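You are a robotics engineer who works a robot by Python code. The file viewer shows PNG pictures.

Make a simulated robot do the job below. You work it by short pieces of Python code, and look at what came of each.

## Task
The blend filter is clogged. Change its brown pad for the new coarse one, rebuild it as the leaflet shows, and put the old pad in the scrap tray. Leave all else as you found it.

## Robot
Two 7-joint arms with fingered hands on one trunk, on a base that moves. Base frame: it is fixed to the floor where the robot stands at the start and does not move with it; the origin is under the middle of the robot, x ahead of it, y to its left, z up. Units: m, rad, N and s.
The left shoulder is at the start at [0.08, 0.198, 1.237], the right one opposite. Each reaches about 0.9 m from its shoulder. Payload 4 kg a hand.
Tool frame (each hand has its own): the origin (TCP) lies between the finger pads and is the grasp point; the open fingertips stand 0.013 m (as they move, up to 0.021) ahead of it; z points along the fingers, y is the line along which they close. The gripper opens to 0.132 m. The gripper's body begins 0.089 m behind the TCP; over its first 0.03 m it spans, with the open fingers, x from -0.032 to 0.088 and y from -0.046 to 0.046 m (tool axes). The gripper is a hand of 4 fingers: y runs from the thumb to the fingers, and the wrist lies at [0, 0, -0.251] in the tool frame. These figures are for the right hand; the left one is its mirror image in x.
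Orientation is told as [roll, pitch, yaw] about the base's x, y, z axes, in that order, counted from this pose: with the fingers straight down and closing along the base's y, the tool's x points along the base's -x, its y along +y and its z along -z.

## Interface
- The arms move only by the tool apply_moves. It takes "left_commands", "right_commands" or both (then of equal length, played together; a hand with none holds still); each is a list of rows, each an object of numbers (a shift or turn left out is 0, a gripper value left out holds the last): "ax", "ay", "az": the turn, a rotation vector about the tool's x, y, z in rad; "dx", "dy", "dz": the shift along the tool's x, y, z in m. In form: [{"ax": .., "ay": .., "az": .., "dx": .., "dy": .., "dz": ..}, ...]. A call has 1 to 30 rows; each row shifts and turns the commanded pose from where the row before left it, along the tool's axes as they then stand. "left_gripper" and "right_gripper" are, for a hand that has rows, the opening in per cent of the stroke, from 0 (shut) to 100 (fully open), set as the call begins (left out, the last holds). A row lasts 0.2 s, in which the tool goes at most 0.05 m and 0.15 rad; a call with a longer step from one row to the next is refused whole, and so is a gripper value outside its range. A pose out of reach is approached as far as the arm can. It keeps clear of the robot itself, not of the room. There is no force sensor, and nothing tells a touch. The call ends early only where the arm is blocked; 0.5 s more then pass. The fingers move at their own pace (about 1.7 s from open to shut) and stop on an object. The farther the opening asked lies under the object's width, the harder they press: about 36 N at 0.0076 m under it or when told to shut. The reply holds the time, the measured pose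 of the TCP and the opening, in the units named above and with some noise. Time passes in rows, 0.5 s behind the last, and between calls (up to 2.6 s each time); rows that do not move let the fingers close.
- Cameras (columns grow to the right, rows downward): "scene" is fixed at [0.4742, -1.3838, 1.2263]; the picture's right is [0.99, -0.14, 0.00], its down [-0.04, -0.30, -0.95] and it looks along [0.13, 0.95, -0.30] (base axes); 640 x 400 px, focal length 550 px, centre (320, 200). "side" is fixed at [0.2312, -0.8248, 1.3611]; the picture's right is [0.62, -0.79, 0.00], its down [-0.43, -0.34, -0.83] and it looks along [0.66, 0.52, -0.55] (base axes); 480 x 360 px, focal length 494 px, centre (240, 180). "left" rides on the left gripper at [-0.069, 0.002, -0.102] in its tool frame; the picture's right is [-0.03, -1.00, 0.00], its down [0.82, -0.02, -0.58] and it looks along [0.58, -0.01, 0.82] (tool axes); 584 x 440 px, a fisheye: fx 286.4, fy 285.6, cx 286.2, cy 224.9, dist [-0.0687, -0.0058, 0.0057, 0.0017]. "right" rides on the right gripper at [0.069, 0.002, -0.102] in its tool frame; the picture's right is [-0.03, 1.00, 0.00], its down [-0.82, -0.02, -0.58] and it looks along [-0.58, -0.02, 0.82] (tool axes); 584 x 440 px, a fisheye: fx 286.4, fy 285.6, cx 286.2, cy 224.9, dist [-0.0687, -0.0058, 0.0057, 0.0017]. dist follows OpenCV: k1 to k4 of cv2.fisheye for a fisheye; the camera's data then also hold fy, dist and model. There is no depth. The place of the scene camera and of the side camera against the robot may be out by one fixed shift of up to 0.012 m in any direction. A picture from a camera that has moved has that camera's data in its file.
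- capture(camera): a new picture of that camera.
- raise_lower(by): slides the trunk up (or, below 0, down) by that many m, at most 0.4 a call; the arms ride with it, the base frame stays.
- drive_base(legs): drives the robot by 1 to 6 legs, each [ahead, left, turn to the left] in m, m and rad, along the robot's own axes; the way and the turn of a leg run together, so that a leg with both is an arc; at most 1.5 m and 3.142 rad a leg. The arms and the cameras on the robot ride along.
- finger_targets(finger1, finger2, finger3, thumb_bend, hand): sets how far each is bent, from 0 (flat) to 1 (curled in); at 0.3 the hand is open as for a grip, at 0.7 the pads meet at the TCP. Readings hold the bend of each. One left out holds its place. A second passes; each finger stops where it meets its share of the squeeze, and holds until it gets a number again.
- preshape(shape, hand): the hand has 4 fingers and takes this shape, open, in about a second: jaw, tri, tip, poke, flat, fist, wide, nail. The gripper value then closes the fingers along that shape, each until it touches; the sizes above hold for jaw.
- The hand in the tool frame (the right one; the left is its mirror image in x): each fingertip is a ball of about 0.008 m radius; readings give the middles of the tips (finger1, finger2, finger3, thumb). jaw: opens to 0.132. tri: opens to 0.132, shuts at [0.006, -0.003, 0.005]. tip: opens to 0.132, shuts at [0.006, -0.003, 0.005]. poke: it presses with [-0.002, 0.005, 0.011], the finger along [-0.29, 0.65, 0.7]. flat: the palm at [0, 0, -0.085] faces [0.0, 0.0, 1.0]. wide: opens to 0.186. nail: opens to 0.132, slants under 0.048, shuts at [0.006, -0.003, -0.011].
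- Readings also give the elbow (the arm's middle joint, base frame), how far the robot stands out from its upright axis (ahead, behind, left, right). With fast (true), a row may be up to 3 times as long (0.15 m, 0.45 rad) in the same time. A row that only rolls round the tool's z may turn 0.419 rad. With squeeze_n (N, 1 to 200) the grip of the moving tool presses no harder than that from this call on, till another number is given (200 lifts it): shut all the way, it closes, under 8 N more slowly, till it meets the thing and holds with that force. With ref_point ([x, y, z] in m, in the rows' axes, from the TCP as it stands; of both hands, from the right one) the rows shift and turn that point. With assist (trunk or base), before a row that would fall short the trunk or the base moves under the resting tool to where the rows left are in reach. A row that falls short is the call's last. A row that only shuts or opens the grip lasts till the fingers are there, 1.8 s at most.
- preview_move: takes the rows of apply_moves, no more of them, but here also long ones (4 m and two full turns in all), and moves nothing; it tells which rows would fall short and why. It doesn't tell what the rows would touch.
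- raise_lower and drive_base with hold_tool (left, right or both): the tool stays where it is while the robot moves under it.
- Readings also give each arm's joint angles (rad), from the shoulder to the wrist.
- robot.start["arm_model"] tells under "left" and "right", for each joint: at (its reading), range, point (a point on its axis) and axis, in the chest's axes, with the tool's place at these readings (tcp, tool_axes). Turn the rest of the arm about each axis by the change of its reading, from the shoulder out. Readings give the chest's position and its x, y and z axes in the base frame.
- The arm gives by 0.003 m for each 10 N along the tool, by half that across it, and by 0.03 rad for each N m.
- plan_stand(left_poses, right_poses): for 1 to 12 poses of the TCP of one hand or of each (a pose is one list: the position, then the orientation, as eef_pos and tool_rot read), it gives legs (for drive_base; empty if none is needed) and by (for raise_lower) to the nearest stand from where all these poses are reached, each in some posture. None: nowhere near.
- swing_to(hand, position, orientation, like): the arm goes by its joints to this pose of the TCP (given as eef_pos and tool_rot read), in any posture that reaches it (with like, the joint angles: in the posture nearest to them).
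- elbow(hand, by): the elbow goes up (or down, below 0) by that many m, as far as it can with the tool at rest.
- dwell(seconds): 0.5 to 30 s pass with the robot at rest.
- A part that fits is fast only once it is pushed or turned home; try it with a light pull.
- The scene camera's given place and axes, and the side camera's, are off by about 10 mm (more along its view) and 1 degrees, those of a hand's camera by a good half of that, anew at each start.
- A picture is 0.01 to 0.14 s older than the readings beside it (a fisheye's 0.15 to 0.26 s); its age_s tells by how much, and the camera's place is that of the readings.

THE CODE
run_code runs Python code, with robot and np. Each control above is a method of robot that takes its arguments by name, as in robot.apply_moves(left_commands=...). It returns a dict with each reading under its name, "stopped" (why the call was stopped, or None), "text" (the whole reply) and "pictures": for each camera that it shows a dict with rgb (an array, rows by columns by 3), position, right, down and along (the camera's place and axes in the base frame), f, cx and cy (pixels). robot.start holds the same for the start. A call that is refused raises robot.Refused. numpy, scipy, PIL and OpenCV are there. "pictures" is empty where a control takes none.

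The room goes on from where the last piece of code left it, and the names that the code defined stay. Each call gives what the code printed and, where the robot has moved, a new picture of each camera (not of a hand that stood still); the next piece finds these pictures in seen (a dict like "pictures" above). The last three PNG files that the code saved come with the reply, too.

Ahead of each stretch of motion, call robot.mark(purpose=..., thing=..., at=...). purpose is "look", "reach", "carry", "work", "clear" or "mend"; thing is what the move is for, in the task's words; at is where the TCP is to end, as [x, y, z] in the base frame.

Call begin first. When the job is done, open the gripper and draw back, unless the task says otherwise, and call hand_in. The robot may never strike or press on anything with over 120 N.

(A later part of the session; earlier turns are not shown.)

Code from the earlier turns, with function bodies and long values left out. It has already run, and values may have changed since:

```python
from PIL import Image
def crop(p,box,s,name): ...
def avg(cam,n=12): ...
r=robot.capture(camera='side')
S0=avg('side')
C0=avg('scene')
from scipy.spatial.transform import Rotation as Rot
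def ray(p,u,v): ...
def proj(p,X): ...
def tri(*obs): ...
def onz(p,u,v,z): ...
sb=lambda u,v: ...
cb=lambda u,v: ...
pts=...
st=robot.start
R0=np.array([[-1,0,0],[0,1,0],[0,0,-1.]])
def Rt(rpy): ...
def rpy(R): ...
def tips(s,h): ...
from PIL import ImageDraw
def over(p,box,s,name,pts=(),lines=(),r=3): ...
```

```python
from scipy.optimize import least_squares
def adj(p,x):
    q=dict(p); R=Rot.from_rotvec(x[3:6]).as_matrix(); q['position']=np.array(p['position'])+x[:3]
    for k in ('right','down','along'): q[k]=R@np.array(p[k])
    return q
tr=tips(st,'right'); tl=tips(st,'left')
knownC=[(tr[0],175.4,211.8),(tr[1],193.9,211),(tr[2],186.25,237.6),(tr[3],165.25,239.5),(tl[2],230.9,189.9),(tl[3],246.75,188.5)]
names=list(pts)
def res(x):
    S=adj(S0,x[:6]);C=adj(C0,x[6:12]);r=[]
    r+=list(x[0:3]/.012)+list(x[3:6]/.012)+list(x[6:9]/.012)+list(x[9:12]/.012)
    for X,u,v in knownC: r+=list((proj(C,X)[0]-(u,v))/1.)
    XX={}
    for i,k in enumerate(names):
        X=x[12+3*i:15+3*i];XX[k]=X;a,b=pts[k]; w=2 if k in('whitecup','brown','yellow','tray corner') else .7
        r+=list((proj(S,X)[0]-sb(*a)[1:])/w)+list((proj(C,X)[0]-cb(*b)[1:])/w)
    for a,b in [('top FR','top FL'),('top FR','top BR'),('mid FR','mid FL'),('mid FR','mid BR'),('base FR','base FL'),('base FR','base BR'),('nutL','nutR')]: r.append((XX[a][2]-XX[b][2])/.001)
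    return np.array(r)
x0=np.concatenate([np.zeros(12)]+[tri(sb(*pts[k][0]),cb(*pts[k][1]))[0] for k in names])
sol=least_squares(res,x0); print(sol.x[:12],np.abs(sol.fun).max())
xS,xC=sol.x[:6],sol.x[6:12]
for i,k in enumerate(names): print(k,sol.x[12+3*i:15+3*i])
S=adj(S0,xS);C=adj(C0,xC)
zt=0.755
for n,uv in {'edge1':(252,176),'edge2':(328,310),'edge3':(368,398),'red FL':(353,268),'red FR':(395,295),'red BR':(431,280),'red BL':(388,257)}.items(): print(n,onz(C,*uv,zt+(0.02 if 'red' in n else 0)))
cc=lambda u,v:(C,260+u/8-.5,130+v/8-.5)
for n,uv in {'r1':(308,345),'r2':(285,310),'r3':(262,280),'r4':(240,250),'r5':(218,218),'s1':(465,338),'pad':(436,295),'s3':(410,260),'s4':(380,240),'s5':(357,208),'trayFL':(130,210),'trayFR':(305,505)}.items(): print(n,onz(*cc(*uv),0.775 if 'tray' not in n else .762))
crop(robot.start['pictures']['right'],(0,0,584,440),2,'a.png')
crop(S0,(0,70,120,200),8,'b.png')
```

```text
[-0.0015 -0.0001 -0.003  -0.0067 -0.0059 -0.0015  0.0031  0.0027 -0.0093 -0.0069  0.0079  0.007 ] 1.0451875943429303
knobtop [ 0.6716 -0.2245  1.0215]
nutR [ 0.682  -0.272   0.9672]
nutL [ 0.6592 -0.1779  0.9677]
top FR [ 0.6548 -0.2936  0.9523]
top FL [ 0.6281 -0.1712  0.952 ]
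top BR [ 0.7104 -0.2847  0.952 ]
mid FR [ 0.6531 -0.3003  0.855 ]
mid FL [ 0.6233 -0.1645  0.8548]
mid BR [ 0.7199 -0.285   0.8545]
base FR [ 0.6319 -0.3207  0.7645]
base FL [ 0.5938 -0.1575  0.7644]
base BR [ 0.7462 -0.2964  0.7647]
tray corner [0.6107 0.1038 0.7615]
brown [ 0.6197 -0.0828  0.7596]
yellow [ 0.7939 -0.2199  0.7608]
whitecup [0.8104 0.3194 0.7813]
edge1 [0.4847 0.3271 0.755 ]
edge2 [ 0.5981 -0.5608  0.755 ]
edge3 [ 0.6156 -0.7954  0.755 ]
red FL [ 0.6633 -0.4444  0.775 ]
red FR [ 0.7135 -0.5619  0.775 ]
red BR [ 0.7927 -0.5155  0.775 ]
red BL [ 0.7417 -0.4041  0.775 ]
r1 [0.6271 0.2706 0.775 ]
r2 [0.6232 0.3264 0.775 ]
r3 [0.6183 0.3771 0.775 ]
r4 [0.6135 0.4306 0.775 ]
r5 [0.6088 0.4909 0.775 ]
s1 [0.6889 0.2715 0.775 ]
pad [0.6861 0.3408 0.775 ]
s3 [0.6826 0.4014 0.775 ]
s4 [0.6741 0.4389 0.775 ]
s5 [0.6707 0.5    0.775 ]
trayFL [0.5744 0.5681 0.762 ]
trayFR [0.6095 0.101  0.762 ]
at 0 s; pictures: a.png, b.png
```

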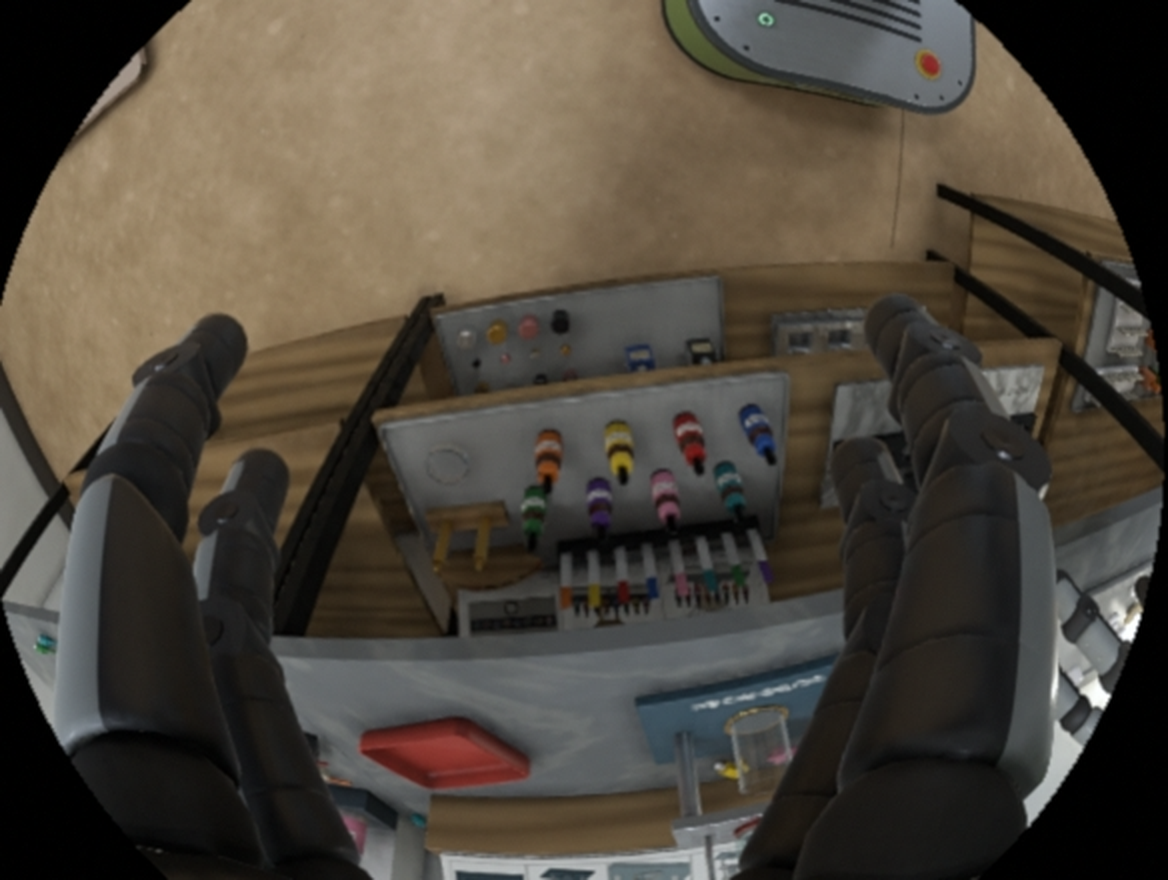

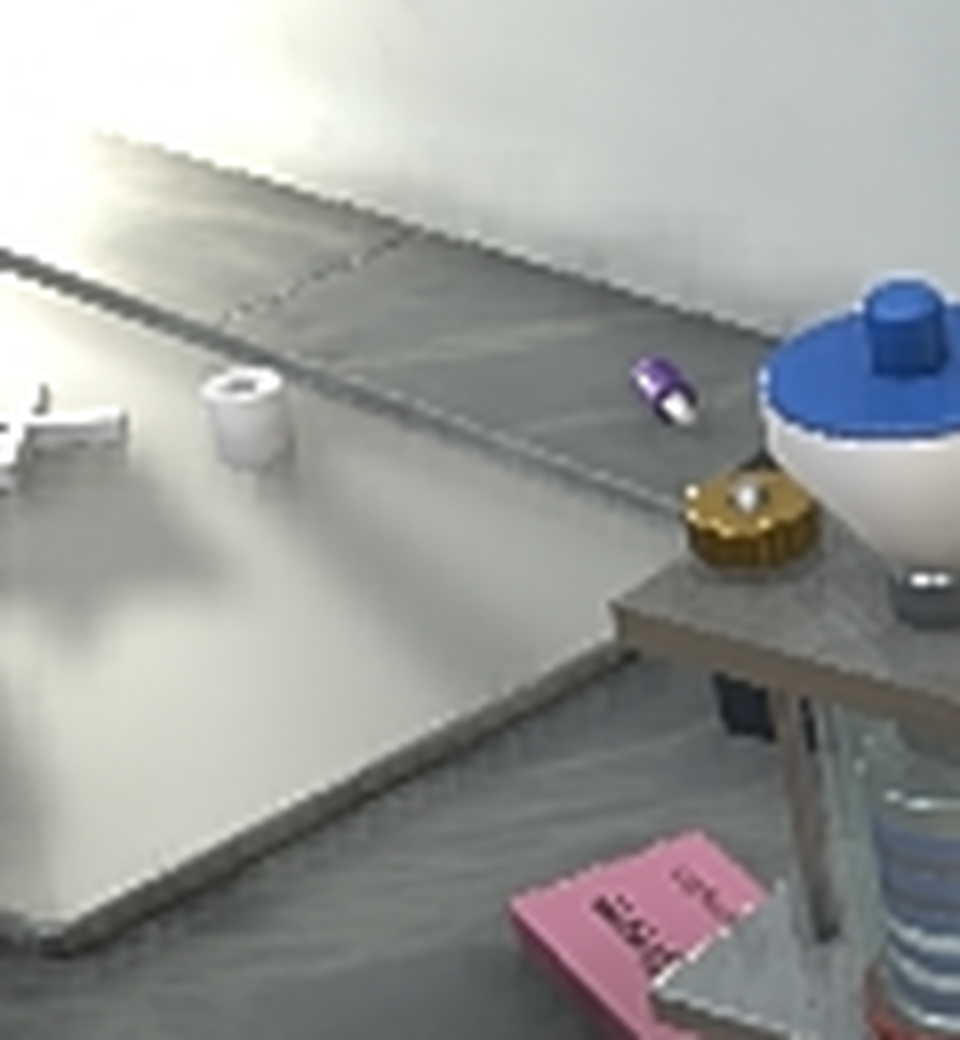

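```python
AM=robot.start['arm_model']
def fk(h,q):
    m=AM[h];R=np.eye(3);t=np.zeros(3)
    for i in range(7):
        a=np.array(m['axis'][i]);a=a/np.linalg.norm(a);p=np.array(m['point'][i]);Ri=Rot.from_rotvec(a*(q[i]-m['at'][i])).as_matrix()
        t=t+R@(p-Ri@p);R=R@Ri
    return R@np.array(m['tcp'])+t, R@np.array(m['tool_axes']).T
def ik(h,pos,R,chest,head=0,q0=None):
    m=AM[h];Rb=Rot.from_euler('z',head).as_matrix();p=Rb.T@(np.array(pos)-chest);Rr=Rb.T@R
    rg=np.array(m['range']);q0=np.array(m['at']) if q0 is None else np.array(q0)
    def f(q):
        a,b=fk(h,q);return np.concatenate([(a-p)*100,Rot.from_matrix(b@Rr.T).as_rotvec()*30,.05*(q-rg.mean(1))/(rg[:,1]-rg[:,0])])
    s=least_squares(f,np.clip(q0,rg[:,0]+.01,rg[:,1]-.01),bounds=(rg[:,0],rg[:,1]))
    return s.x,np.linalg.norm(s.fun[:6])/100
Y=np.radians(103)
LP=[[0.671,-0.225,1.08,0,0,Y],[0.671,-0.225,0.90,0,0,Y],[0.81,0.32,0.83,0,0,Y],[0.81,0.32,0.90,0,0,Y],[0.627,0.27,0.78,0,0,Y],[0.686,0.34,0.78,0,0,Y],[0.615,0.43,0.78,0,0,Y]]
RP=[[0.682,-0.272,1.0,0,0,Y],[0.671,-0.225,0.9,0,0,Y],[0.727,-0.48,0.785,0,0,Y]]
print(robot.plan_stand(left_poses=LP,right_poses=RP))
for ch,hd in [((0.18,-0.08,1.30),0.1),((0.2,-0.06,1.28),0.1),((0.2,-0.06,1.24),0.1),((0.2,-0.06,1.24),0.0)]:
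    print(ch,hd)
    for h,PP in(('left',LP),('right',RP)):
        for p in PP:
            q,e=ik(h,p[:3],Rt(p[3:]),np.array(ch),hd);print('  ',h,p[:3],q.round(2),round(e,4))
L0=robot.start['pictures']['left'];Rr0=robot.start['pictures']['right']
print('base front',onz(Rr0,400,50,0.25),onz(Rr0,465,55,0.27), onz(L0,260,141,0.15))
for uv in [(150,318),(290,315),(400,300)]: print('edge',onz(Rr0,*uv,0.755-0.03),onz(Rr0,uv[0],uv[1]+12,0.755))
for uv in [(100,85),(200,48),(300,33),(400,32),(480,48)]: print('edgeL',onz(L0,*uv,0.755))
print('leg',onz(Rr0,215,148,0),onz(Rr0,467,128,0),onz(Rr0,470,95,0))
```

```text
{'stopped': None, 'text': 'legs: [[0.225, 0.0, 0.0]]\nby: 0.1', 'legs': [[0.225, 0.0, 0.0]], 'by': 0.1, 'pictures': {}}
(0.18, -0.08, 1.3) 0.1
   left [0.671, -0.225, 1.08] [-0.78  0.69  0.96  0.41  1.85  2.86 -0.39] 0.0
   left [0.671, -0.225, 0.9] [-0.78  0.59  0.4   0.86  2.26  2.36  0.02] 0.0
   left [0.81, 0.32, 0.83] [ 0.23  1.03 -0.    0.4   2.61  1.72 -0.63] 0.0
   left [0.81, 0.32, 0.9] [ 0.23  0.89  0.22  0.58  2.43  2.08 -0.81] 0.0
   left [0.627, 0.27, 0.78] [ 0.26 -0.03  0.54  1.26  2.35  2.22 -0.92] 0.0
   left [0.686, 0.34, 0.78] [ 0.35  0.31  0.41  0.94  2.45  2.05 -0.91] 0.0
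   left [0.615, 0.43, 0.78] [ 0.58  0.25  0.44  0.99  2.43  2.08 -1.16] 0.0
   right [0.682, -0.272, 1.0] [ 0.11 -0.32  1.66  0.72  1.85  2.86 -1.53] 0.0017
   right [0.671, -0.225, 0.9] [-0.01 -0.2   0.96  1.3   1.85  2.86 -1.42] 0.0
   right [0.727, -0.48, 0.785] [ 0.54  0.31  0.43  0.94  2.44  2.07 -1.37] 0.0
(0.2, -0.06, 1.28) 0.1
   left [0.671, -0.225, 1.08] [-0.83  0.72  1.04  0.31  1.85  2.86 -0.34] 0.0
   left [0.671, -0.225, 0.9] [-0.83  0.59  0.42  0.9   2.18  2.47 -0.  ] 0.0
   left [0.81, 0.32, 0.83] [ 0.21  0.73  0.27  0.66  2.46  2.03 -0.75] 0.0
   left [0.81, 0.32, 0.9] [ 0.21  0.71  0.37  0.76  2.28  2.32 -0.94] 0.0
   left [0.627, 0.27, 0.78] [ 0.23 -0.13  0.6   1.39  2.26  2.36 -0.98] 0.0
   left [0.686, 0.34, 0.78] [ 0.33  0.18  0.49  1.09  2.36  2.21 -0.98] 0.0
   left [0.615, 0.43, 0.78] [ 0.57  0.12  0.52  1.14  2.34  2.24 -1.25] 0.0
   right [0.682, -0.272, 1.0] [ 0.16 -0.41  1.66  0.85  1.85  2.86 -1.59] 0.0256
   right [0.671, -0.225, 0.9] [ 0.04 -0.37  1.22  1.22  1.85  2.86 -1.46] 0.0
   right [0.727, -0.48, 0.785] [ 0.6   0.26  0.47  1.02  2.38  2.18 -1.49] 0.0
(0.2, -0.06, 1.24) 0.1
   left [0.671, -0.225, 1.08] [-0.83  0.83  1.1   0.13  1.85  2.86 -0.34] 0.0
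   left [0.671, -0.225, 0.9] [-0.83  0.61  0.47  0.91  2.02  2.66 -0.16] 0.0
   left [0.81, 0.32, 0.83] [ 0.21  0.71  0.33  0.72  2.36  2.2  -0.86] 0.0
   left [0.81, 0.32, 0.9] [ 0.21  0.73  0.41  0.78  2.16  2.49 -1.06] 0.0
   left [0.627, 0.27, 0.78] [ 0.23 -0.14  0.67  1.43  2.09  2.58 -1.15] 0.0
   left [0.686, 0.34, 0.78] [ 0.33  0.18  0.55  1.15  2.23  2.4  -1.11] 0.0
   left [0.615, 0.43, 0.78] [ 0.57  0.12  0.58  1.2   2.21  2.43 -1.38] 0.0
   right [0.682, -0.272, 1.0] [ 0.16 -0.35  1.66  0.85  1.85  2.86 -1.59] 0.0543
   right [0.671, -0.225, 0.9] [ 0.04 -0.47  1.53  1.    1.85  2.86 -1.46] 0.0
   right [0.727, -0.48, 0.785] [ 0.6   0.25  0.53  1.07  2.26  2.36 -1.61] 0.0
(0.2, -0.06, 1.24) 0.0
   left [0.671, -0.225, 1.08] [-0.75  0.73  1.27  0.05  1.85  2.86 -0.32] 0.0
   left [0.671, -0.225, 0.9] [-0.75  0.51  0.55  0.97  1.91  2.79 -0.26] 0.0
   left [0.81, 0.32, 0.83] [ 0.33  0.61  0.39  0.81  2.31  2.29 -0.93] 0.0
   left [0.81, 0.32, 0.9] [ 0.33  0.64  0.48  0.85  2.08  2.6  -1.17] 0.0
   left [0.627, 0.27, 0.78] [ 0.36 -0.2   0.69  1.48  2.07  2.6  -1.2 ] 0.0
   left [0.686, 0.34, 0.78] [ 0.46  0.12  0.58  1.21  2.2   2.44 -1.17] 0.0
   left [0.615, 0.43, 0.78] [ 0.71  0.07  0.6   1.24  2.18  2.46 -1.44] 0.0
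   right [0.682, -0.272, 1.0] [ 0.04 -0.2   1.66  0.66  1.85  2.86 -1.56] 0.0439
   right [0.671, -0.225, 0.9] [-0.08 -0.35  1.46  0.96  1.85  2.86 -1.44] 0.0
   right [0.727, -0.48, 0.785] [ 0.46  0.31  0.5   1.02  2.29  2.32 -1.55] 0.0
base front [ 0.239  -0.0859  0.25  ] [0.2053 0.1145 0.27  ] [ 0.25   -0.0095  0.15  ]
edge [ 0.6225 -0.6058  0.725 ] [ 0.6126 -0.5919  0.755 ]
edge [ 0.5956 -0.3785  0.725 ] [ 0.582  -0.3785  0.755 ]
edge [ 0.5766 -0.2218  0.725 ] [ 0.5648 -0.2334  0.755 ]
edgeL [0.5149 0.0779 0.755 ]
edgeL [ 0.5286 -0.0184  0.755 ]
edgeL [ 0.5376 -0.0909  0.755 ]
edgeL [ 0.5504 -0.1659  0.755 ]
edgeL [ 0.5614 -0.2464  0.755 ]
leg [ 0.6062 -0.643   0.    ] [0.4903 0.3518 0.    ] [0.345  0.3451 0.    ]
at 0 s; pictures: scene, side
```

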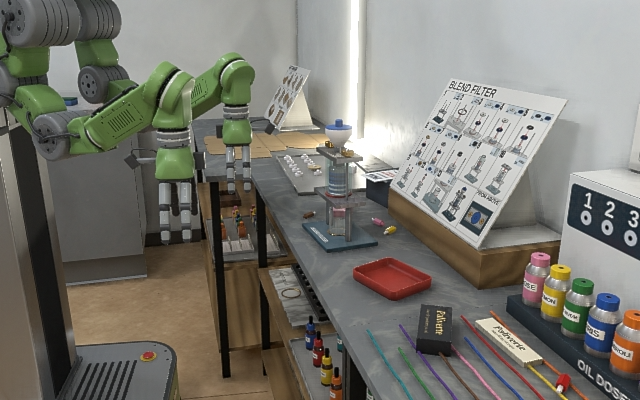

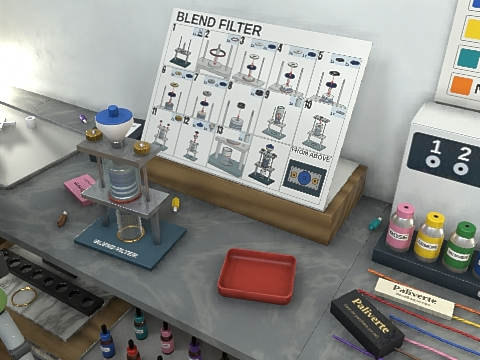

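```python
RP=[[0.682,-0.272,1.03,0,0,Y],[0.682,-0.272,0.96,0,0,Y],[0.671,-0.225,0.9,0,0,Y],[0.727,-0.48,0.785,0,0,Y]]
LP2=LP+[[0.659,-0.178,0.96,0,0,Y],[0.659,-0.178,1.05,0,0,Y]]
for ch,hd in [((0.2,-0.06,1.33),0.1),((0.2,-0.06,1.37),0.1),((0.21,-0.02,1.35),0.1)]:
    print(ch,hd)
    for h,PP in(('left',LP2),('right',RP)):
        for p in PP:
            q,e=ik(h,p[:3],Rt(p[3:]),np.array(ch),hd);print('  ',h,p[:3],q.round(2),round(e,4))
```

```text
(0.2, -0.06, 1.33) 0.1
   left [0.671, -0.225, 1.08] [-0.83  0.63  0.88  0.55  1.85  2.86 -0.34] 0.0
   left [0.671, -0.225, 0.9] [-0.83  0.58  0.37  0.84  2.34  2.24  0.16] 0.0
   left [0.81, 0.32, 0.83] [ 0.21  0.8   0.15  0.53  2.59  1.78 -0.63] 0.0
   left [0.81, 0.32, 0.9] [ 0.21  0.71  0.3   0.69  2.42  2.11 -0.8 ] 0.0
   left [0.627, 0.27, 0.78] [ 0.23 -0.11  0.53  1.29  2.41  2.12 -0.83] 0.0
   left [0.686, 0.34, 0.78] [ 0.33  0.21  0.42  0.99  2.49  1.98 -0.85] 0.0
   left [0.615, 0.43, 0.78] [ 0.57  0.15  0.45  1.04  2.47  2.01 -1.12] 0.0
   left [0.659, -0.178, 0.96] [-0.78  0.41  0.56  1.06  1.97  2.73 -0.27] 0.0
   left [0.659, -0.178, 1.05] [-0.78  0.35  1.1   0.6   1.85  2.86 -0.39] 0.0
   right [0.682, -0.272, 1.03] [ 0.16 -0.42  1.66  0.84  1.85  2.86 -1.59] 0.0109
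   right [0.682, -0.272, 0.96] [ 0.16 -0.34  1.26  1.14  1.85  2.86 -1.59] 0.0
   right [0.671, -0.225, 0.9] [ 0.04 -0.22  0.8   1.46  1.92  2.78 -1.39] 0.0
   right [0.727, -0.48, 0.785] [ 0.6   0.29  0.4   0.91  2.5   1.96 -1.36] 0.0
(0.2, -0.06, 1.37) 0.1
   left [0.671, -0.225, 1.08] [-0.83  0.62  0.66  0.78  1.85  2.86 -0.34] 0.0
   left [0.671, -0.225, 0.9] [-0.83  0.59  0.32  0.77  2.45  2.06  0.26] 0.0
   left [0.81, 0.32, 0.83] [ 0.21  1.1  -0.21  0.33  2.72  1.46 -0.5 ] 0.0001
   left [0.81, 0.32, 0.9] [ 0.21  0.75  0.23  0.61  2.51  1.93 -0.71] 0.0
   left [0.627, 0.27, 0.78] [ 0.23 -0.09  0.48  1.19  2.51  1.94 -0.73] 0.0
   left [0.686, 0.34, 0.78] [ 0.33  0.26  0.36  0.88  2.58  1.8  -0.76] 0.0
   left [0.615, 0.43, 0.78] [ 0.57  0.19  0.39  0.94  2.56  1.83 -1.02] 0.0
   left [0.659, -0.178, 0.96] [-0.78  0.39  0.49  1.04  2.15  2.51 -0.08] 0.0
   left [0.659, -0.178, 1.05] [-0.78  0.36  0.86  0.84  1.85  2.86 -0.39] 0.0
   right [0.682, -0.272, 1.03] [ 0.16 -0.41  1.49  0.98  1.85  2.86 -1.59] 0.0
   right [0.682, -0.272, 0.96] [ 0.16 -0.21  0.9   1.37  1.85  2.86 -1.58] 0.0
   right [0.671, -0.225, 0.9] [ 0.04 -0.19  0.66  1.47  2.13  2.54 -1.18] 0.0
   right [0.727, -0.48, 0.785] [ 0.6   0.34  0.32  0.8   2.59  1.77 -1.27] 0.0
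(0.21, -0.02, 1.35) 0.1
   left [0.671, -0.225, 1.08] [-0.89  0.78  0.52  0.76  1.85  2.86 -0.27] 0.0
   left [0.671, -0.225, 0.9] [-0.89  0.71  0.27  0.69  2.45  2.05  0.33] 0.0
   left [0.81, 0.32, 0.83] [ 0.14  0.67  0.21  0.61  2.57  1.81 -0.58] 0.0
   left [0.81, 0.32, 0.9] [ 0.14  0.6   0.35  0.78  2.4   2.13 -0.75] 0.0
   left [0.627, 0.27, 0.78] [ 0.13 -0.18  0.52  1.31  2.45  2.04 -0.69] 0.0
   left [0.686, 0.34, 0.78] [ 0.25  0.12  0.43  1.04  2.51  1.95 -0.76] 0.0
   left [0.615, 0.43, 0.78] [ 0.51  0.03  0.47  1.12  2.49  1.98 -1.04] 0.0
   left [0.659, -0.178, 0.96] [-0.85  0.49  0.47  0.98  2.14  2.53 -0.03] 0.0
   left [0.659, -0.178, 1.05] [-0.85  0.47  0.82  0.77  1.85  2.86 -0.32] 0.0
   right [0.682, -0.272, 1.03] [ 0.27 -0.46  1.64  0.88  1.85  2.86 -1.69] 0.0
   right [0.682, -0.272, 0.96] [ 0.27 -0.31  1.11  1.26  1.85  2.86 -1.69] 0.0
   right [0.671, -0.225, 0.9] [ 0.15 -0.24  0.73  1.51  2.02  2.67 -1.4 ] 0.0
   right [0.727, -0.48, 0.785] [ 0.68  0.37  0.33  0.8   2.57  1.83 -1.38] 0.0
at 0 s; pictures: none, as the robot has not moved
```

```python
for h in ('left','right'):
    for i in range(4):
        p=robot.capture(camera=h)['pictures'][h]; print(h,p['position'],p['right'],p['along'],p['age_s'])
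print(repr(p['position'].tolist()),p['along'].tolist())
from scipy.spatial.transform import Slerp
from scipy.interpolate import interp1d
last={}; 
def note(r):
    for k,v in r.items():
        if k not in('pictures','text'): last[k]=v
    return r
note(robot.start)
cmd={h:(np.array(last[h+'_eef_pos']),Rt(last[h+'_tool_rot'])) for h in('left','right')}
def Ry(deg): return Rt([0,0,np.radians(deg)])
def path(h,wps,v=0.04,w=0.13,blend=0.03,n=None,ease=True):
    # wps: list of (pos,R); returns the list of poses of the rows
    P=[cmd[h][0]]+[np.array(a,float) for a,b in wps]; Q=[cmd[h][1]]
    for a,b in wps: Q.append(Q[-1] if b is None else b)
    rv=np.array([Rot.from_matrix(q@Q[0].T).as_rotvec() for q in Q]); X=np.hstack([np.array(P),rv])
    D=[X[0]]
    for i in range(1,len(X)-1):
        la=np.linalg.norm(X[i,:3]-X[i-1,:3]);lb=np.linalg.norm(X[i+1,:3]-X[i,:3]);b=blend[i-1] if hasattr(blend,'__len__') else blend
        fa=min(.5,b/max(la,1e-6));fb=min(.5,b/max(lb,1e-6))
        A=X[i]+(X[i-1]-X[i])*fa;B=X[i]+(X[i+1]-X[i])*fb
        for t in np.linspace(0,1,12): D.append((1-t)**2*A+2*t*(1-t)*X[i]+t*t*B)
    D.append(X[-1]);D=np.array(D);d=np.diff(D,axis=0)
    s=np.concatenate([[0],np.cumsum(np.maximum(np.linalg.norm(d[:,:3],axis=1)/v,np.linalg.norm(d[:,3:],axis=1)/w)+1e-9)])
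    T=s[-1]; N=int(np.ceil(T+(1.5 if ease else 0)-1e-6)); N=max(N,1,n or 0)
    wt=np.ones(N)
    if ease and N>=4: wt[0]=wt[-1]=.45; wt[1]=wt[-2]=.85
    u=np.cumsum(wt)/wt.sum()*T; Z=interp1d(s,D,axis=0)(np.minimum(u,T))
    return [(z[:3],Rot.from_rotvec(z[3:]).as_matrix()@Q[0]) for z in Z]
def rows(h,poses):
    p,R=cmd[h];out=[]
    for a,b in poses:
        d=R.T@(a-p);r=Rot.from_matrix(R.T@b).as_rotvec()
        out.append(dict(zip(('dx','dy','dz','ax','ay','az'),map(float,np.concatenate([d,r])))));p,R=a,b
    return out
def show(r,hs=('left','right')):
    print('t',r.get('t'),'stopped',r['stopped'],'chest',r.get('chest position'))
    for h in hs: print(' ',h,r[h+'_eef_pos'],r[h+'_tool_rot'],'w',r[h+'_grip_width'],'cmd',cmd[h][0],'q',r[h+'_joint angles'])
def play(left=None,right=None,lg=None,rg=None,quiet=False,**kw):
    a={};N=max(len(left or []),len(right or []))
    for h,ps,g in(('left',left,lg),('right',right,rg)):
        if ps:
            ps=list(ps)+[ps[-1]]*(N-len(ps)); a[h+'_commands']=rows(h,ps)
            if g is not None: a[h+'_gripper']=float(g)
    r=note(robot.apply_moves(**a,**kw))
    for h,ps in(('left',left),('right',right)):
        if ps: cmd[h]=ps[-1]
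    if not quiet: show(r,[h for h,ps in(('left',left),('right',right)) if ps])
    if r['stopped']: print(r['text'])
    return r
def pct(w): return 100*w/0.132
```

```text
left [ 0.5201 -0.0818  0.9655] [ 0.0242 -0.9997 -0.0008] [-0.5763 -0.0133 -0.8172] 0.184
left [ 0.5201 -0.0818  0.9655] [ 0.0242 -0.9997 -0.0008] [-0.5763 -0.0133 -0.8172] 0.184
left [ 0.5201 -0.0818  0.9655] [ 0.0242 -0.9997 -0.0008] [-0.5763 -0.0133 -0.8172] 0.184
left [ 0.5201 -0.0818  0.9655] [ 0.0242 -0.9997 -0.0008] [-0.5763 -0.0133 -0.8172] 0.184
right [ 0.2729 -0.3757  0.9635] [ 0.0243  0.9997 -0.0005] [ 0.578  -0.0146 -0.8159] 0.226
right [ 0.2729 -0.3757  0.9635] [ 0.0243  0.9997 -0.0005] [ 0.578  -0.0146 -0.8159] 0.226
right [ 0.2729 -0.3757  0.9635] [ 0.0243  0.9997 -0.0005] [ 0.578  -0.0146 -0.8159] 0.226
right [ 0.2729 -0.3757  0.9635] [ 0.0243  0.9997 -0.0005] [ 0.578  -0.0146 -0.8159] 0.226
[0.2729, -0.3757, 0.9635] [0.578, -0.0146, -0.8159]
at 0 s; pictures: none, as the robot has not moved
```

```python
robot.mark(purpose='reach',thing='blend filter',at=[0.74,0.10,1.02])
r=note(robot.raise_lower(by=0.115)); show(r)
for h in cmd: cmd[h]=(cmd[h][0]+[0,0,0.115],cmd[h][1])
pl=path('left',[([0.541,0.086,1.02],Ry(0))],n=14); pr=path('right',[([0.45,-0.427,1.04],Ry(97.3))],w=0.14)
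print(len(pl),len(pr))
r=play(left=pl,right=pr,rg=45)
r=note(robot.drive_base(legs=[[0.208,-0.048,0.1]])); print(r['text'])
```

```text
t 1.9 stopped None chest [0.0016, -0.0014, 1.3473]
  left [0.4517, -0.0859, 0.9779] [-0.001, 0.0, -0.002] w 0.1318 cmd [ 0.4516 -0.0863  0.861 ] q [-0.651, 0.11, 0.878, 1.07, 1.862, 2.843, -2.197]
  right [0.3425, -0.3757, 0.9757] [0.001, 0.002, 0.0] w 0.1318 cmd [ 0.3429 -0.3771  0.862 ] q [0.599, -0.73, 1.464, 1.307, 1.911, 2.793, -0.258]
14 14
t 5.9 stopped None chest [0.0032, -0.0016, 1.3518]
  left [0.5392, 0.0872, 1.0218] [0.001, 0.001, -0.002] w 0.1318 cmd [0.541 0.086 1.02 ] q [-0.232, 0.066, 1.189, 0.791, 1.908, 2.794, -2.573]
  right [0.4474, -0.4255, 1.0414] [-0.001, -0.001, 1.695] w 0.0591 cmd [ 0.45  -0.427  1.04 ] q [0.559, -0.199, 1.614, 0.593, 2.014, 2.681, -1.812]
t: 8.4
left_eef_pos: [0.7374, 0.1064, 1.0208]
left_tool_rot: [0.004, 0.001, 0.099]
left_grip_width: 0.1318
left_shape: jaw
left_bend: [0.3, 0.3, 0.3, 0.3]
left_fingertips: [[-0.0175, 0.0746, 0.0047], [0.018, 0.0738, 0.0057], [0.018, -0.0739, 0.0053], [-0.0174, -0.0745, 0.005]]
left_joint angles: [-0.232, 0.063, 1.194, 0.789, 1.906, 2.796, -2.574]
left_elbow: [0.4456, 0.1413, 1.1691]
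right_eef_pos: [0.6969, -0.4162, 1.0411]
right_tool_rot: [0.0, -0.003, 1.794]
right_grip_width: 0.0591
right_shape: jaw
right_bend: [0.52, 0.52, 0.52, 0.52]
right_fingertips: [[0.018, 0.0374, 0.005], [-0.0188, 0.0366, 0.0042], [-0.0171, -0.0362, 0.0052], [0.0176, -0.0381, 0.0051]]
right_joint angles: [0.559, -0.201, 1.614, 0.593, 2.014, 2.681, -1.813]
right_elbow: [0.4307, -0.2872, 1.2002]
trunk travel left (down, up): [-0.762, 0.078]
robot x, y, heading: [0.2059, -0.0368, 0.1]
stands out: [0.635, 0.275, 0.278, 0.521]
chest position: [0.213, -0.037, 1.3526]
chest axes: [[0.9951, 0.0984, -0.0033], [-0.0984, 0.9951, 0.001], [0.0034, -0.0006, 1.0]]
at 8 s; pictures: scene, right, left, side
```

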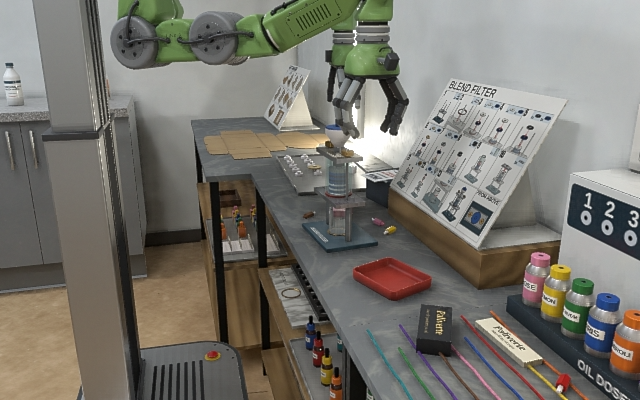

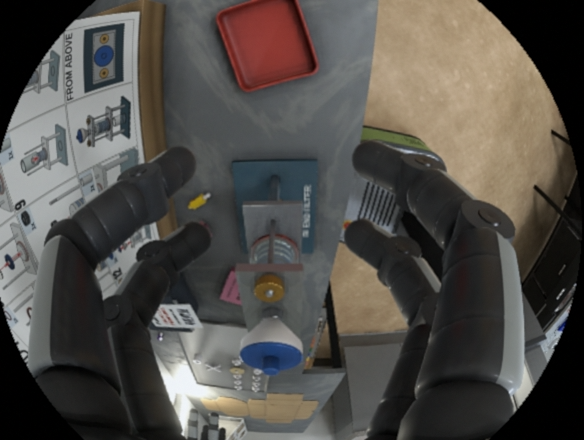

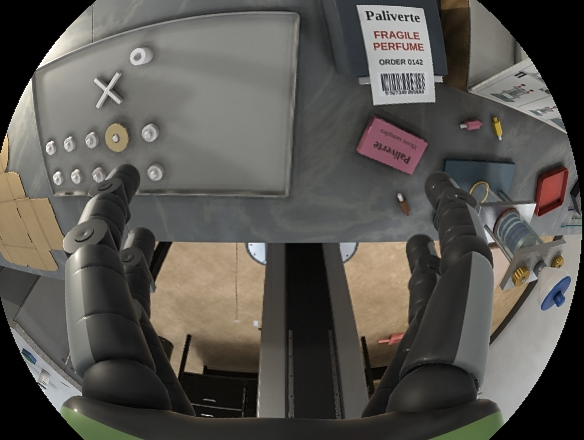

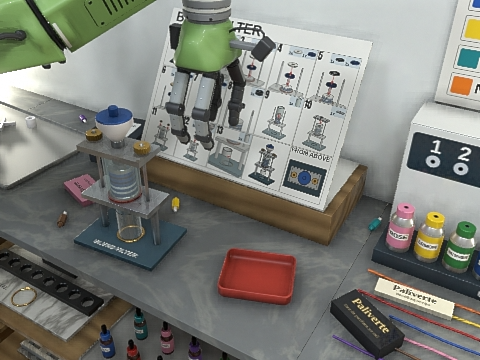

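```python
L1=avg('left',8);R1=avg('right',8);S1=avg('side',8);C1=avg('scene',8)
for p in (L1,R1): print({k:v for k,v in p.items() if k!='rgb'})
crop(L1,(20,20,200,210),6,'a.png')
crop(R1,(210,150,340,390),5,'b.png')
crop(L1,(430,130,584,330),6,'c.png')
```

```text
{'position': array([0.8063, 0.1142, 1.1247]), 'right': array([ 0.1231, -0.9924, -0.0002]), 'down': array([-0.8092, -0.1005,  0.5788]), 'along': array([-0.5745, -0.071 , -0.8154]), 'f': 286.4, 'cx': 286.2, 'cy': 224.9, 'fy': 285.6, 'dist': array([-0.0687, -0.0058,  0.0057,  0.0017]), 'model': 'fisheye', 'age_s': 0.193}
{'position': array([ 0.7098, -0.485 ,  1.1422]), 'right': array([-0.9807, -0.1954, -0.001 ]), 'down': array([-0.1598,  0.7994,  0.5792]), 'along': array([-0.1124,  0.5682, -0.8152]), 'f': 286.4, 'cx': 286.2, 'cy': 224.9, 'fy': 285.6, 'dist': array([-0.0687, -0.0058,  0.0057,  0.0017]), 'model': 'fisheye', 'age_s': 0.235}
at 8 s; pictures: a.png, b.png, c.png
```

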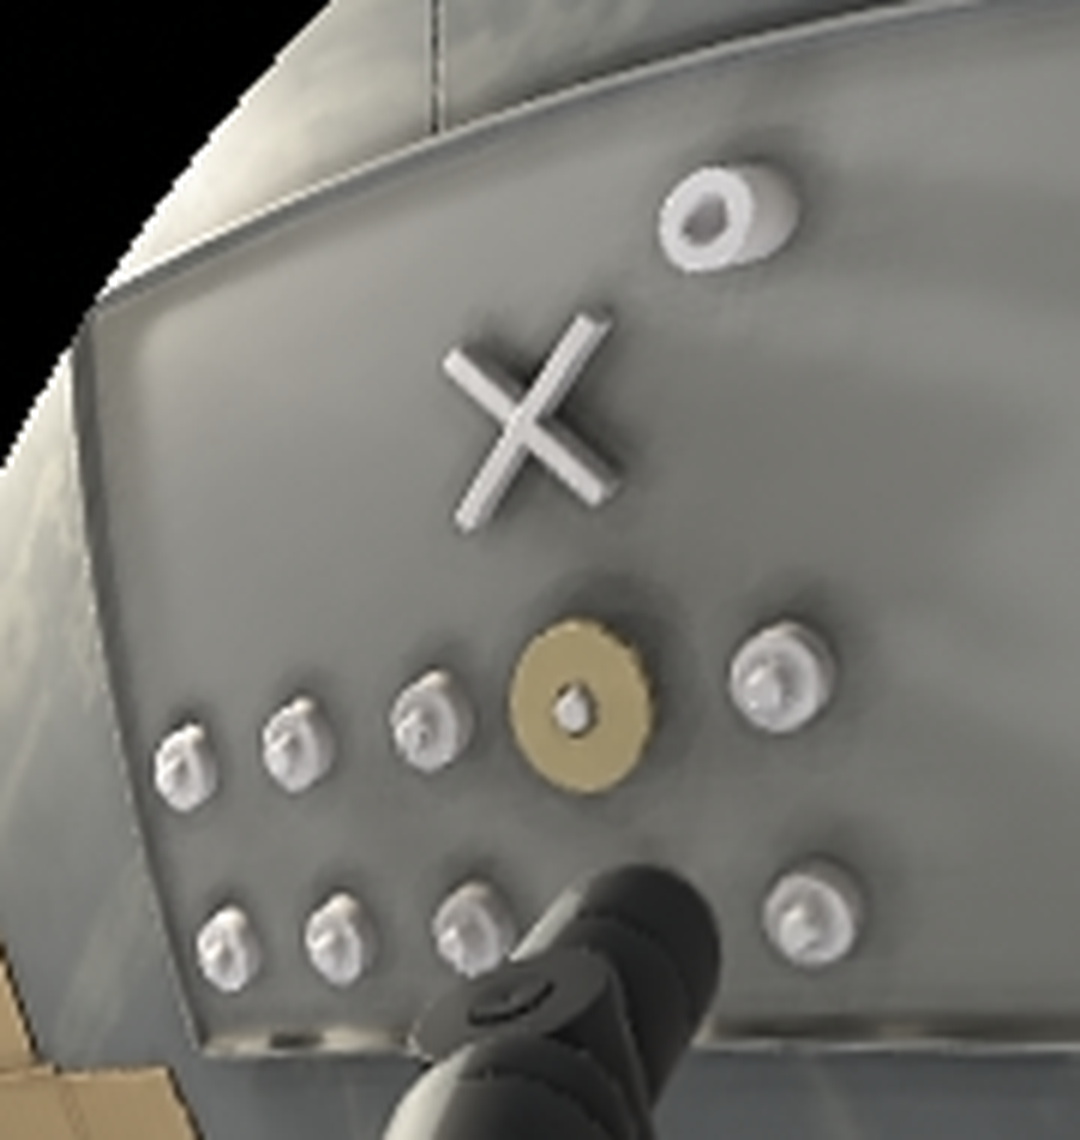

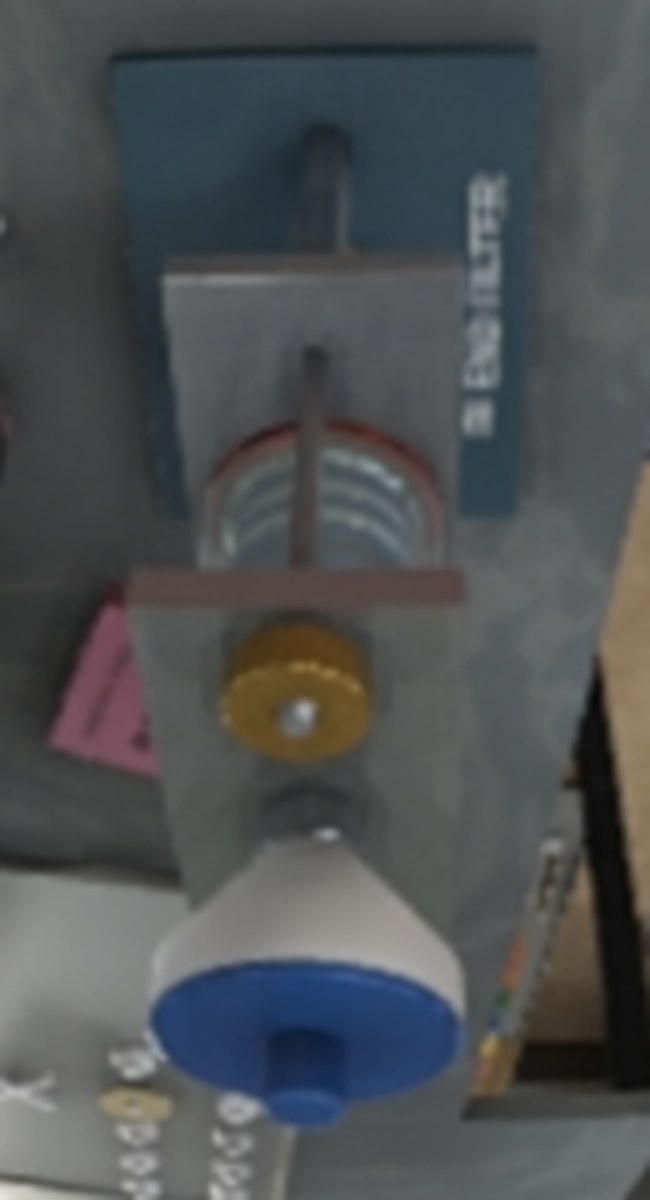

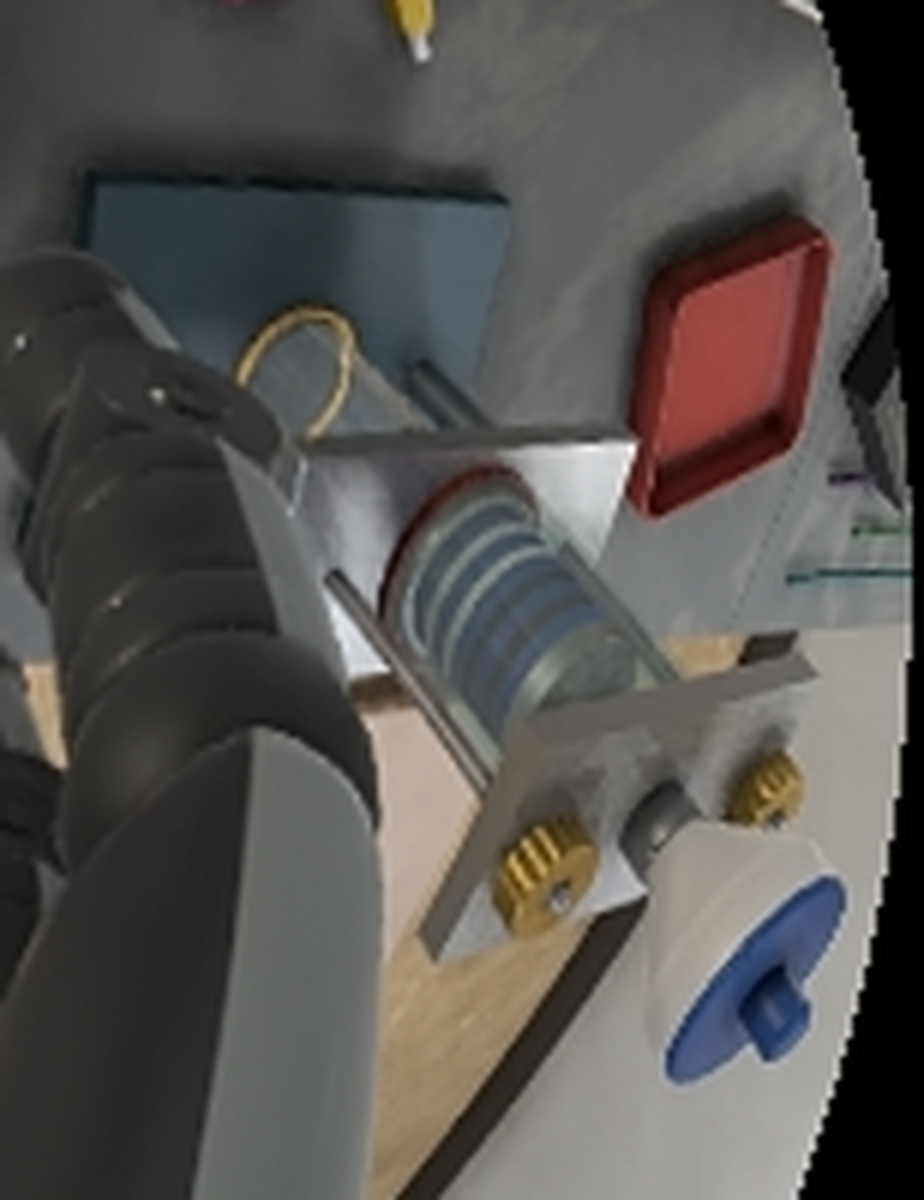

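```python
a=robot.capture(camera='left')['pictures']['left']['rgb'].astype(float);b=robot.capture(camera='left')['pictures']['left']['rgb'].astype(float);print('noise',(a-b).std())
CT={}
for h,ps in(('left',[(L0,robot.start),(L1,last)]),('right',[(Rr0,robot.start),(R1,last)])):
    Ms=[]
    for p,s in ps:
        R=Rt(s[h+'_tool_rot']);M=R.T@np.array([p['right'],p['down'],p['along']]).T;Ms.append(M);print(h,R.T@(p['position']-np.array(s[h+'_eef_pos'])),M.T.ravel())
    CT[h]=(np.array([-0.069 if h=='left' else 0.069,0.002,-0.102]),Rot.from_matrix(np.array(Ms)).mean().as_matrix())
def toolpose(p,h):
    M=Rot.from_matrix(np.array([p['right'],p['down'],p['along']]).T).as_matrix();R=M@CT[h][1].T;return np.array(p['position'])-R@CT[h][0],R
xH={'left':np.zeros(6),'right':np.zeros(6)}
def incam(p,h,x=None):
    x=xH[h] if x is None else x
    q=dict(p);M=Rot.from_rotvec(x[3:]).as_matrix()@CT[h][1];q['position']=CT[h][0]+x[:3];q['right'],q['down'],q['along']=M.T;return q
def hc(p,h,x=None):
    t,R=toolpose(p,h);q=incam(p,h,x);q['position']=t+R@q['position']
    for k in('right','down','along'): q[k]=R@q[k]
    return q
def sphere(p,c,r,n=40):
    d=np.array(c)-p['position'];D=np.linalg.norm(d);d/=D;a=np.cross(d,[0.3,0.2,1]);a/=np.linalg.norm(a);b=np.cross(d,a)
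    t=np.linspace(0,2*np.pi,n);return c-d*r*r/D+r*np.sqrt(1-(r/D)**2)*(np.outer(np.cos(t),a)+np.outer(np.sin(t),b))
def circ(c,r,n=60):
    t=np.linspace(0,2*np.pi,n);return np.array(c)+r*np.stack([np.cos(t),np.sin(t),0*t],1)
def bright(p,g=0.55):
    q=dict(p);q['rgb']=(255*(p['rgb']/255.)**g).astype(np.uint8);return q
def tipview(p,h,y,name,s=8,x=None):
    q=incam(bright(p),h,x);ims=[]
    for sx in(1,-1):
        for sy in(1,-1):
            c=np.array([0.018*sx,y*sy,0.005]);u,v=proj(q,c)[0].round().astype(int)
            ims.append(over(q,(u-30,v-30,u+30,v+30),s,None,lines=[sphere(q,c,0.008)]));print(h,c,u-30,v-30)
    W=Image.new('RGB',(60*s*2,60*s*2))
    for i,im in enumerate(ims): W.paste(im,((i%2)*60*s,(i//2)*60*s))
    W.save(name)
tipview(L0,'left',0.074,'a.png');tipview(Rr0,'right',0.074,'b.png');tipview(R1,'right',0.0376,'c.png')
print(toolpose(L0,'left')[0],toolpose(Rr0,'right')[0],toolpose(L1,'left')[0],toolpose(R1,'right')[0])
```

```text
noise 2.279909506704599
left [-0.0685  0.0045 -0.1045] [-0.0262 -0.9996  0.0018  0.8169 -0.0225 -0.5765  0.5763 -0.0136  0.8172]
left [-0.0692  0.0014 -0.104 ] [-0.0244 -0.9997 -0.0038  0.8157 -0.0177 -0.5781  0.5779 -0.0171  0.8159]
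right [ 0.07    0.0015 -0.1015] [-0.0243  0.9997  0.0015 -0.8156 -0.019  -0.5782 -0.578  -0.0154  0.8159]
right [ 0.0696  0.0026 -0.1013] [-0.0265  0.9996  0.0011 -0.8167 -0.0211 -0.5768 -0.5765 -0.0162  0.8169]
left [0.018 0.074 0.005] 116 210
left [ 0.018 -0.074  0.005] 393 215
left [-0.018  0.074  0.005] 100 149
left [-0.018 -0.074  0.005] 413 156
right [0.018 0.074 0.005] 413 149
right [ 0.018 -0.074  0.005] 100 156
right [-0.018  0.074  0.005] 396 210
right [-0.018 -0.074  0.005] 119 215
right [0.018  0.0376 0.005 ] 343 146
right [ 0.018  -0.0376  0.005 ] 168 150
right [-0.018   0.0376  0.005 ] 333 212
right [-0.018  -0.0376  0.005 ] 181 215
[ 0.4512 -0.0835  0.8634] [ 0.342  -0.3775  0.8616] [0.7376 0.1056 1.0228] [ 0.6965 -0.4171  1.0403]
at 8 s; pictures: a.png, b.png, c.png
```

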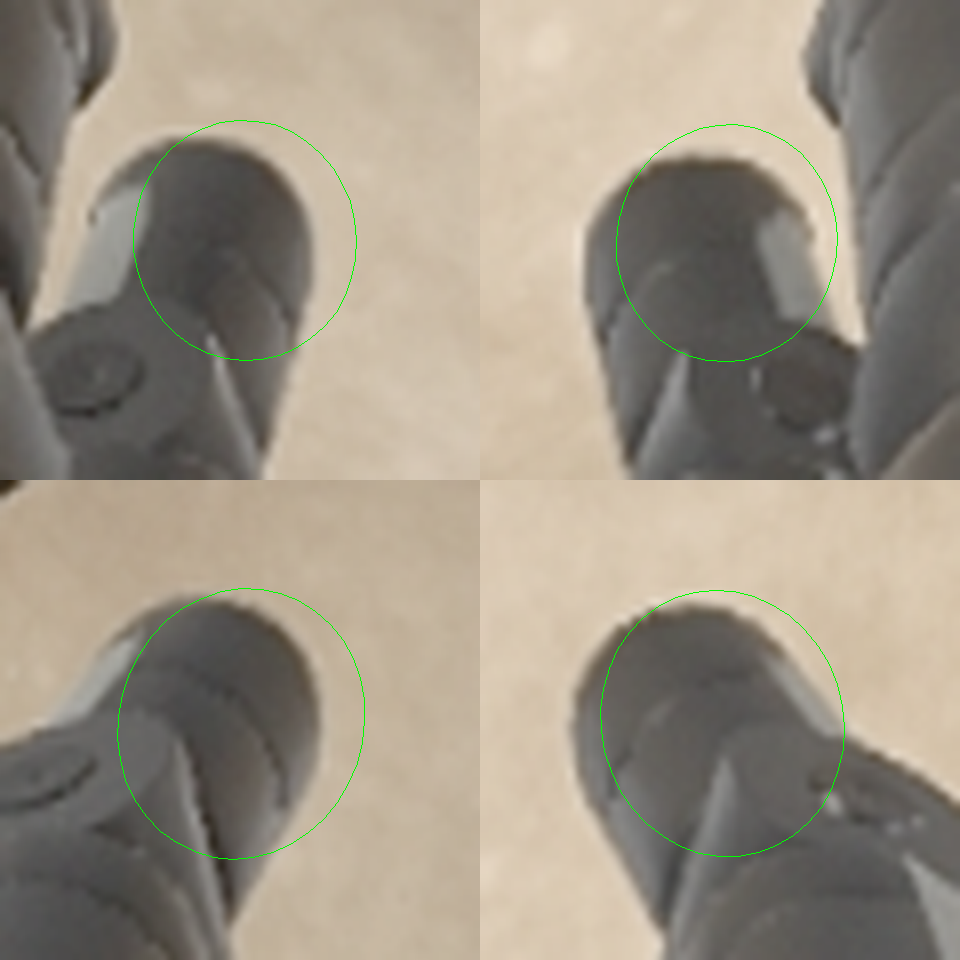

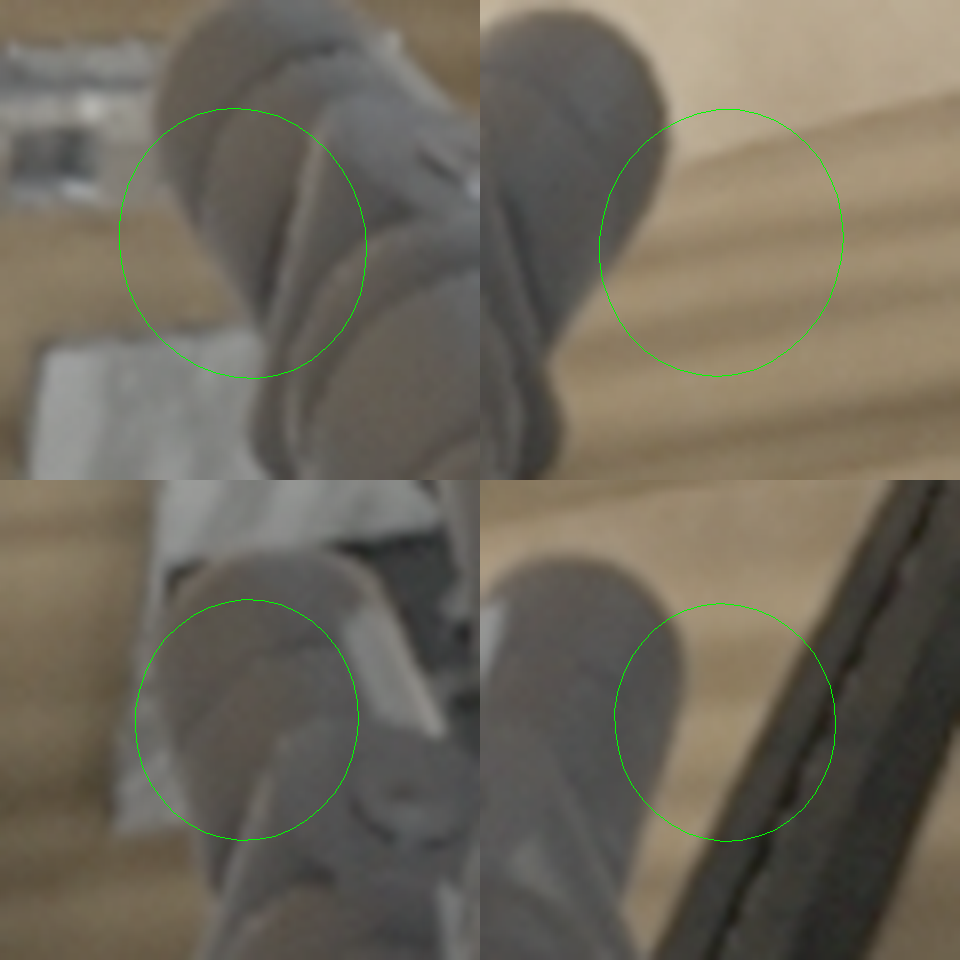

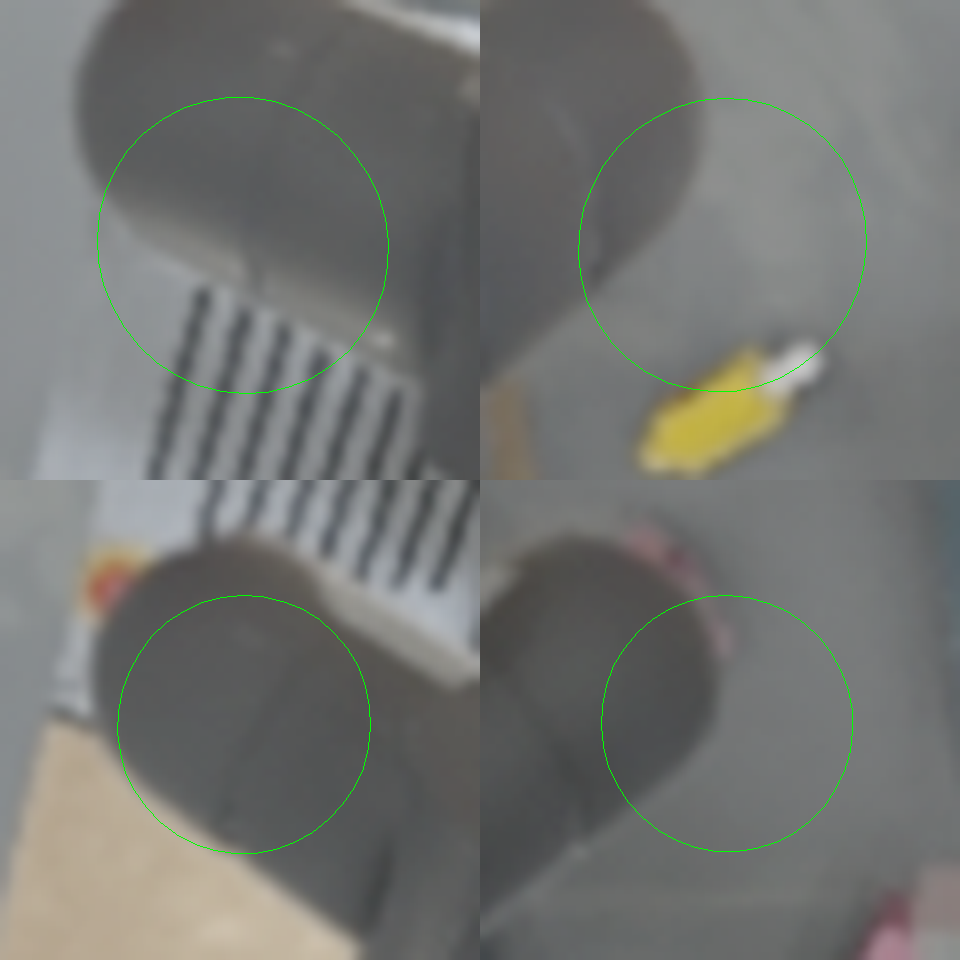

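```python
sR1=dict(last)
tr1=tips(last,'right')
Sx=adj(S1,xS);Cx=adj(C1,xC)
over(bright(Sx,.8),(160,90,260,170),10,'a.png',lines=[sphere(Sx,c,.008) for c in tr1])
over(bright(Cx,.8),(320,90,420,170),10,'b.png',lines=[sphere(Cx,c,.008) for c in tr1])
print(proj(Sx,tr1),proj(Cx,tr1))
crop(Rr0,(300,310,440,440),7,'c.png')
```

```text
[[213.4224 142.8379]
 [189.7656 136.1581]
 [215.7751 115.8925]
 [237.5895 120.0805]] [[355.0313 131.4672]
 [347.2096 127.4364]
 [383.6408 125.4118]
 [393.3039 128.4812]]
at 8 s; pictures: a.png, b.png, c.png
```

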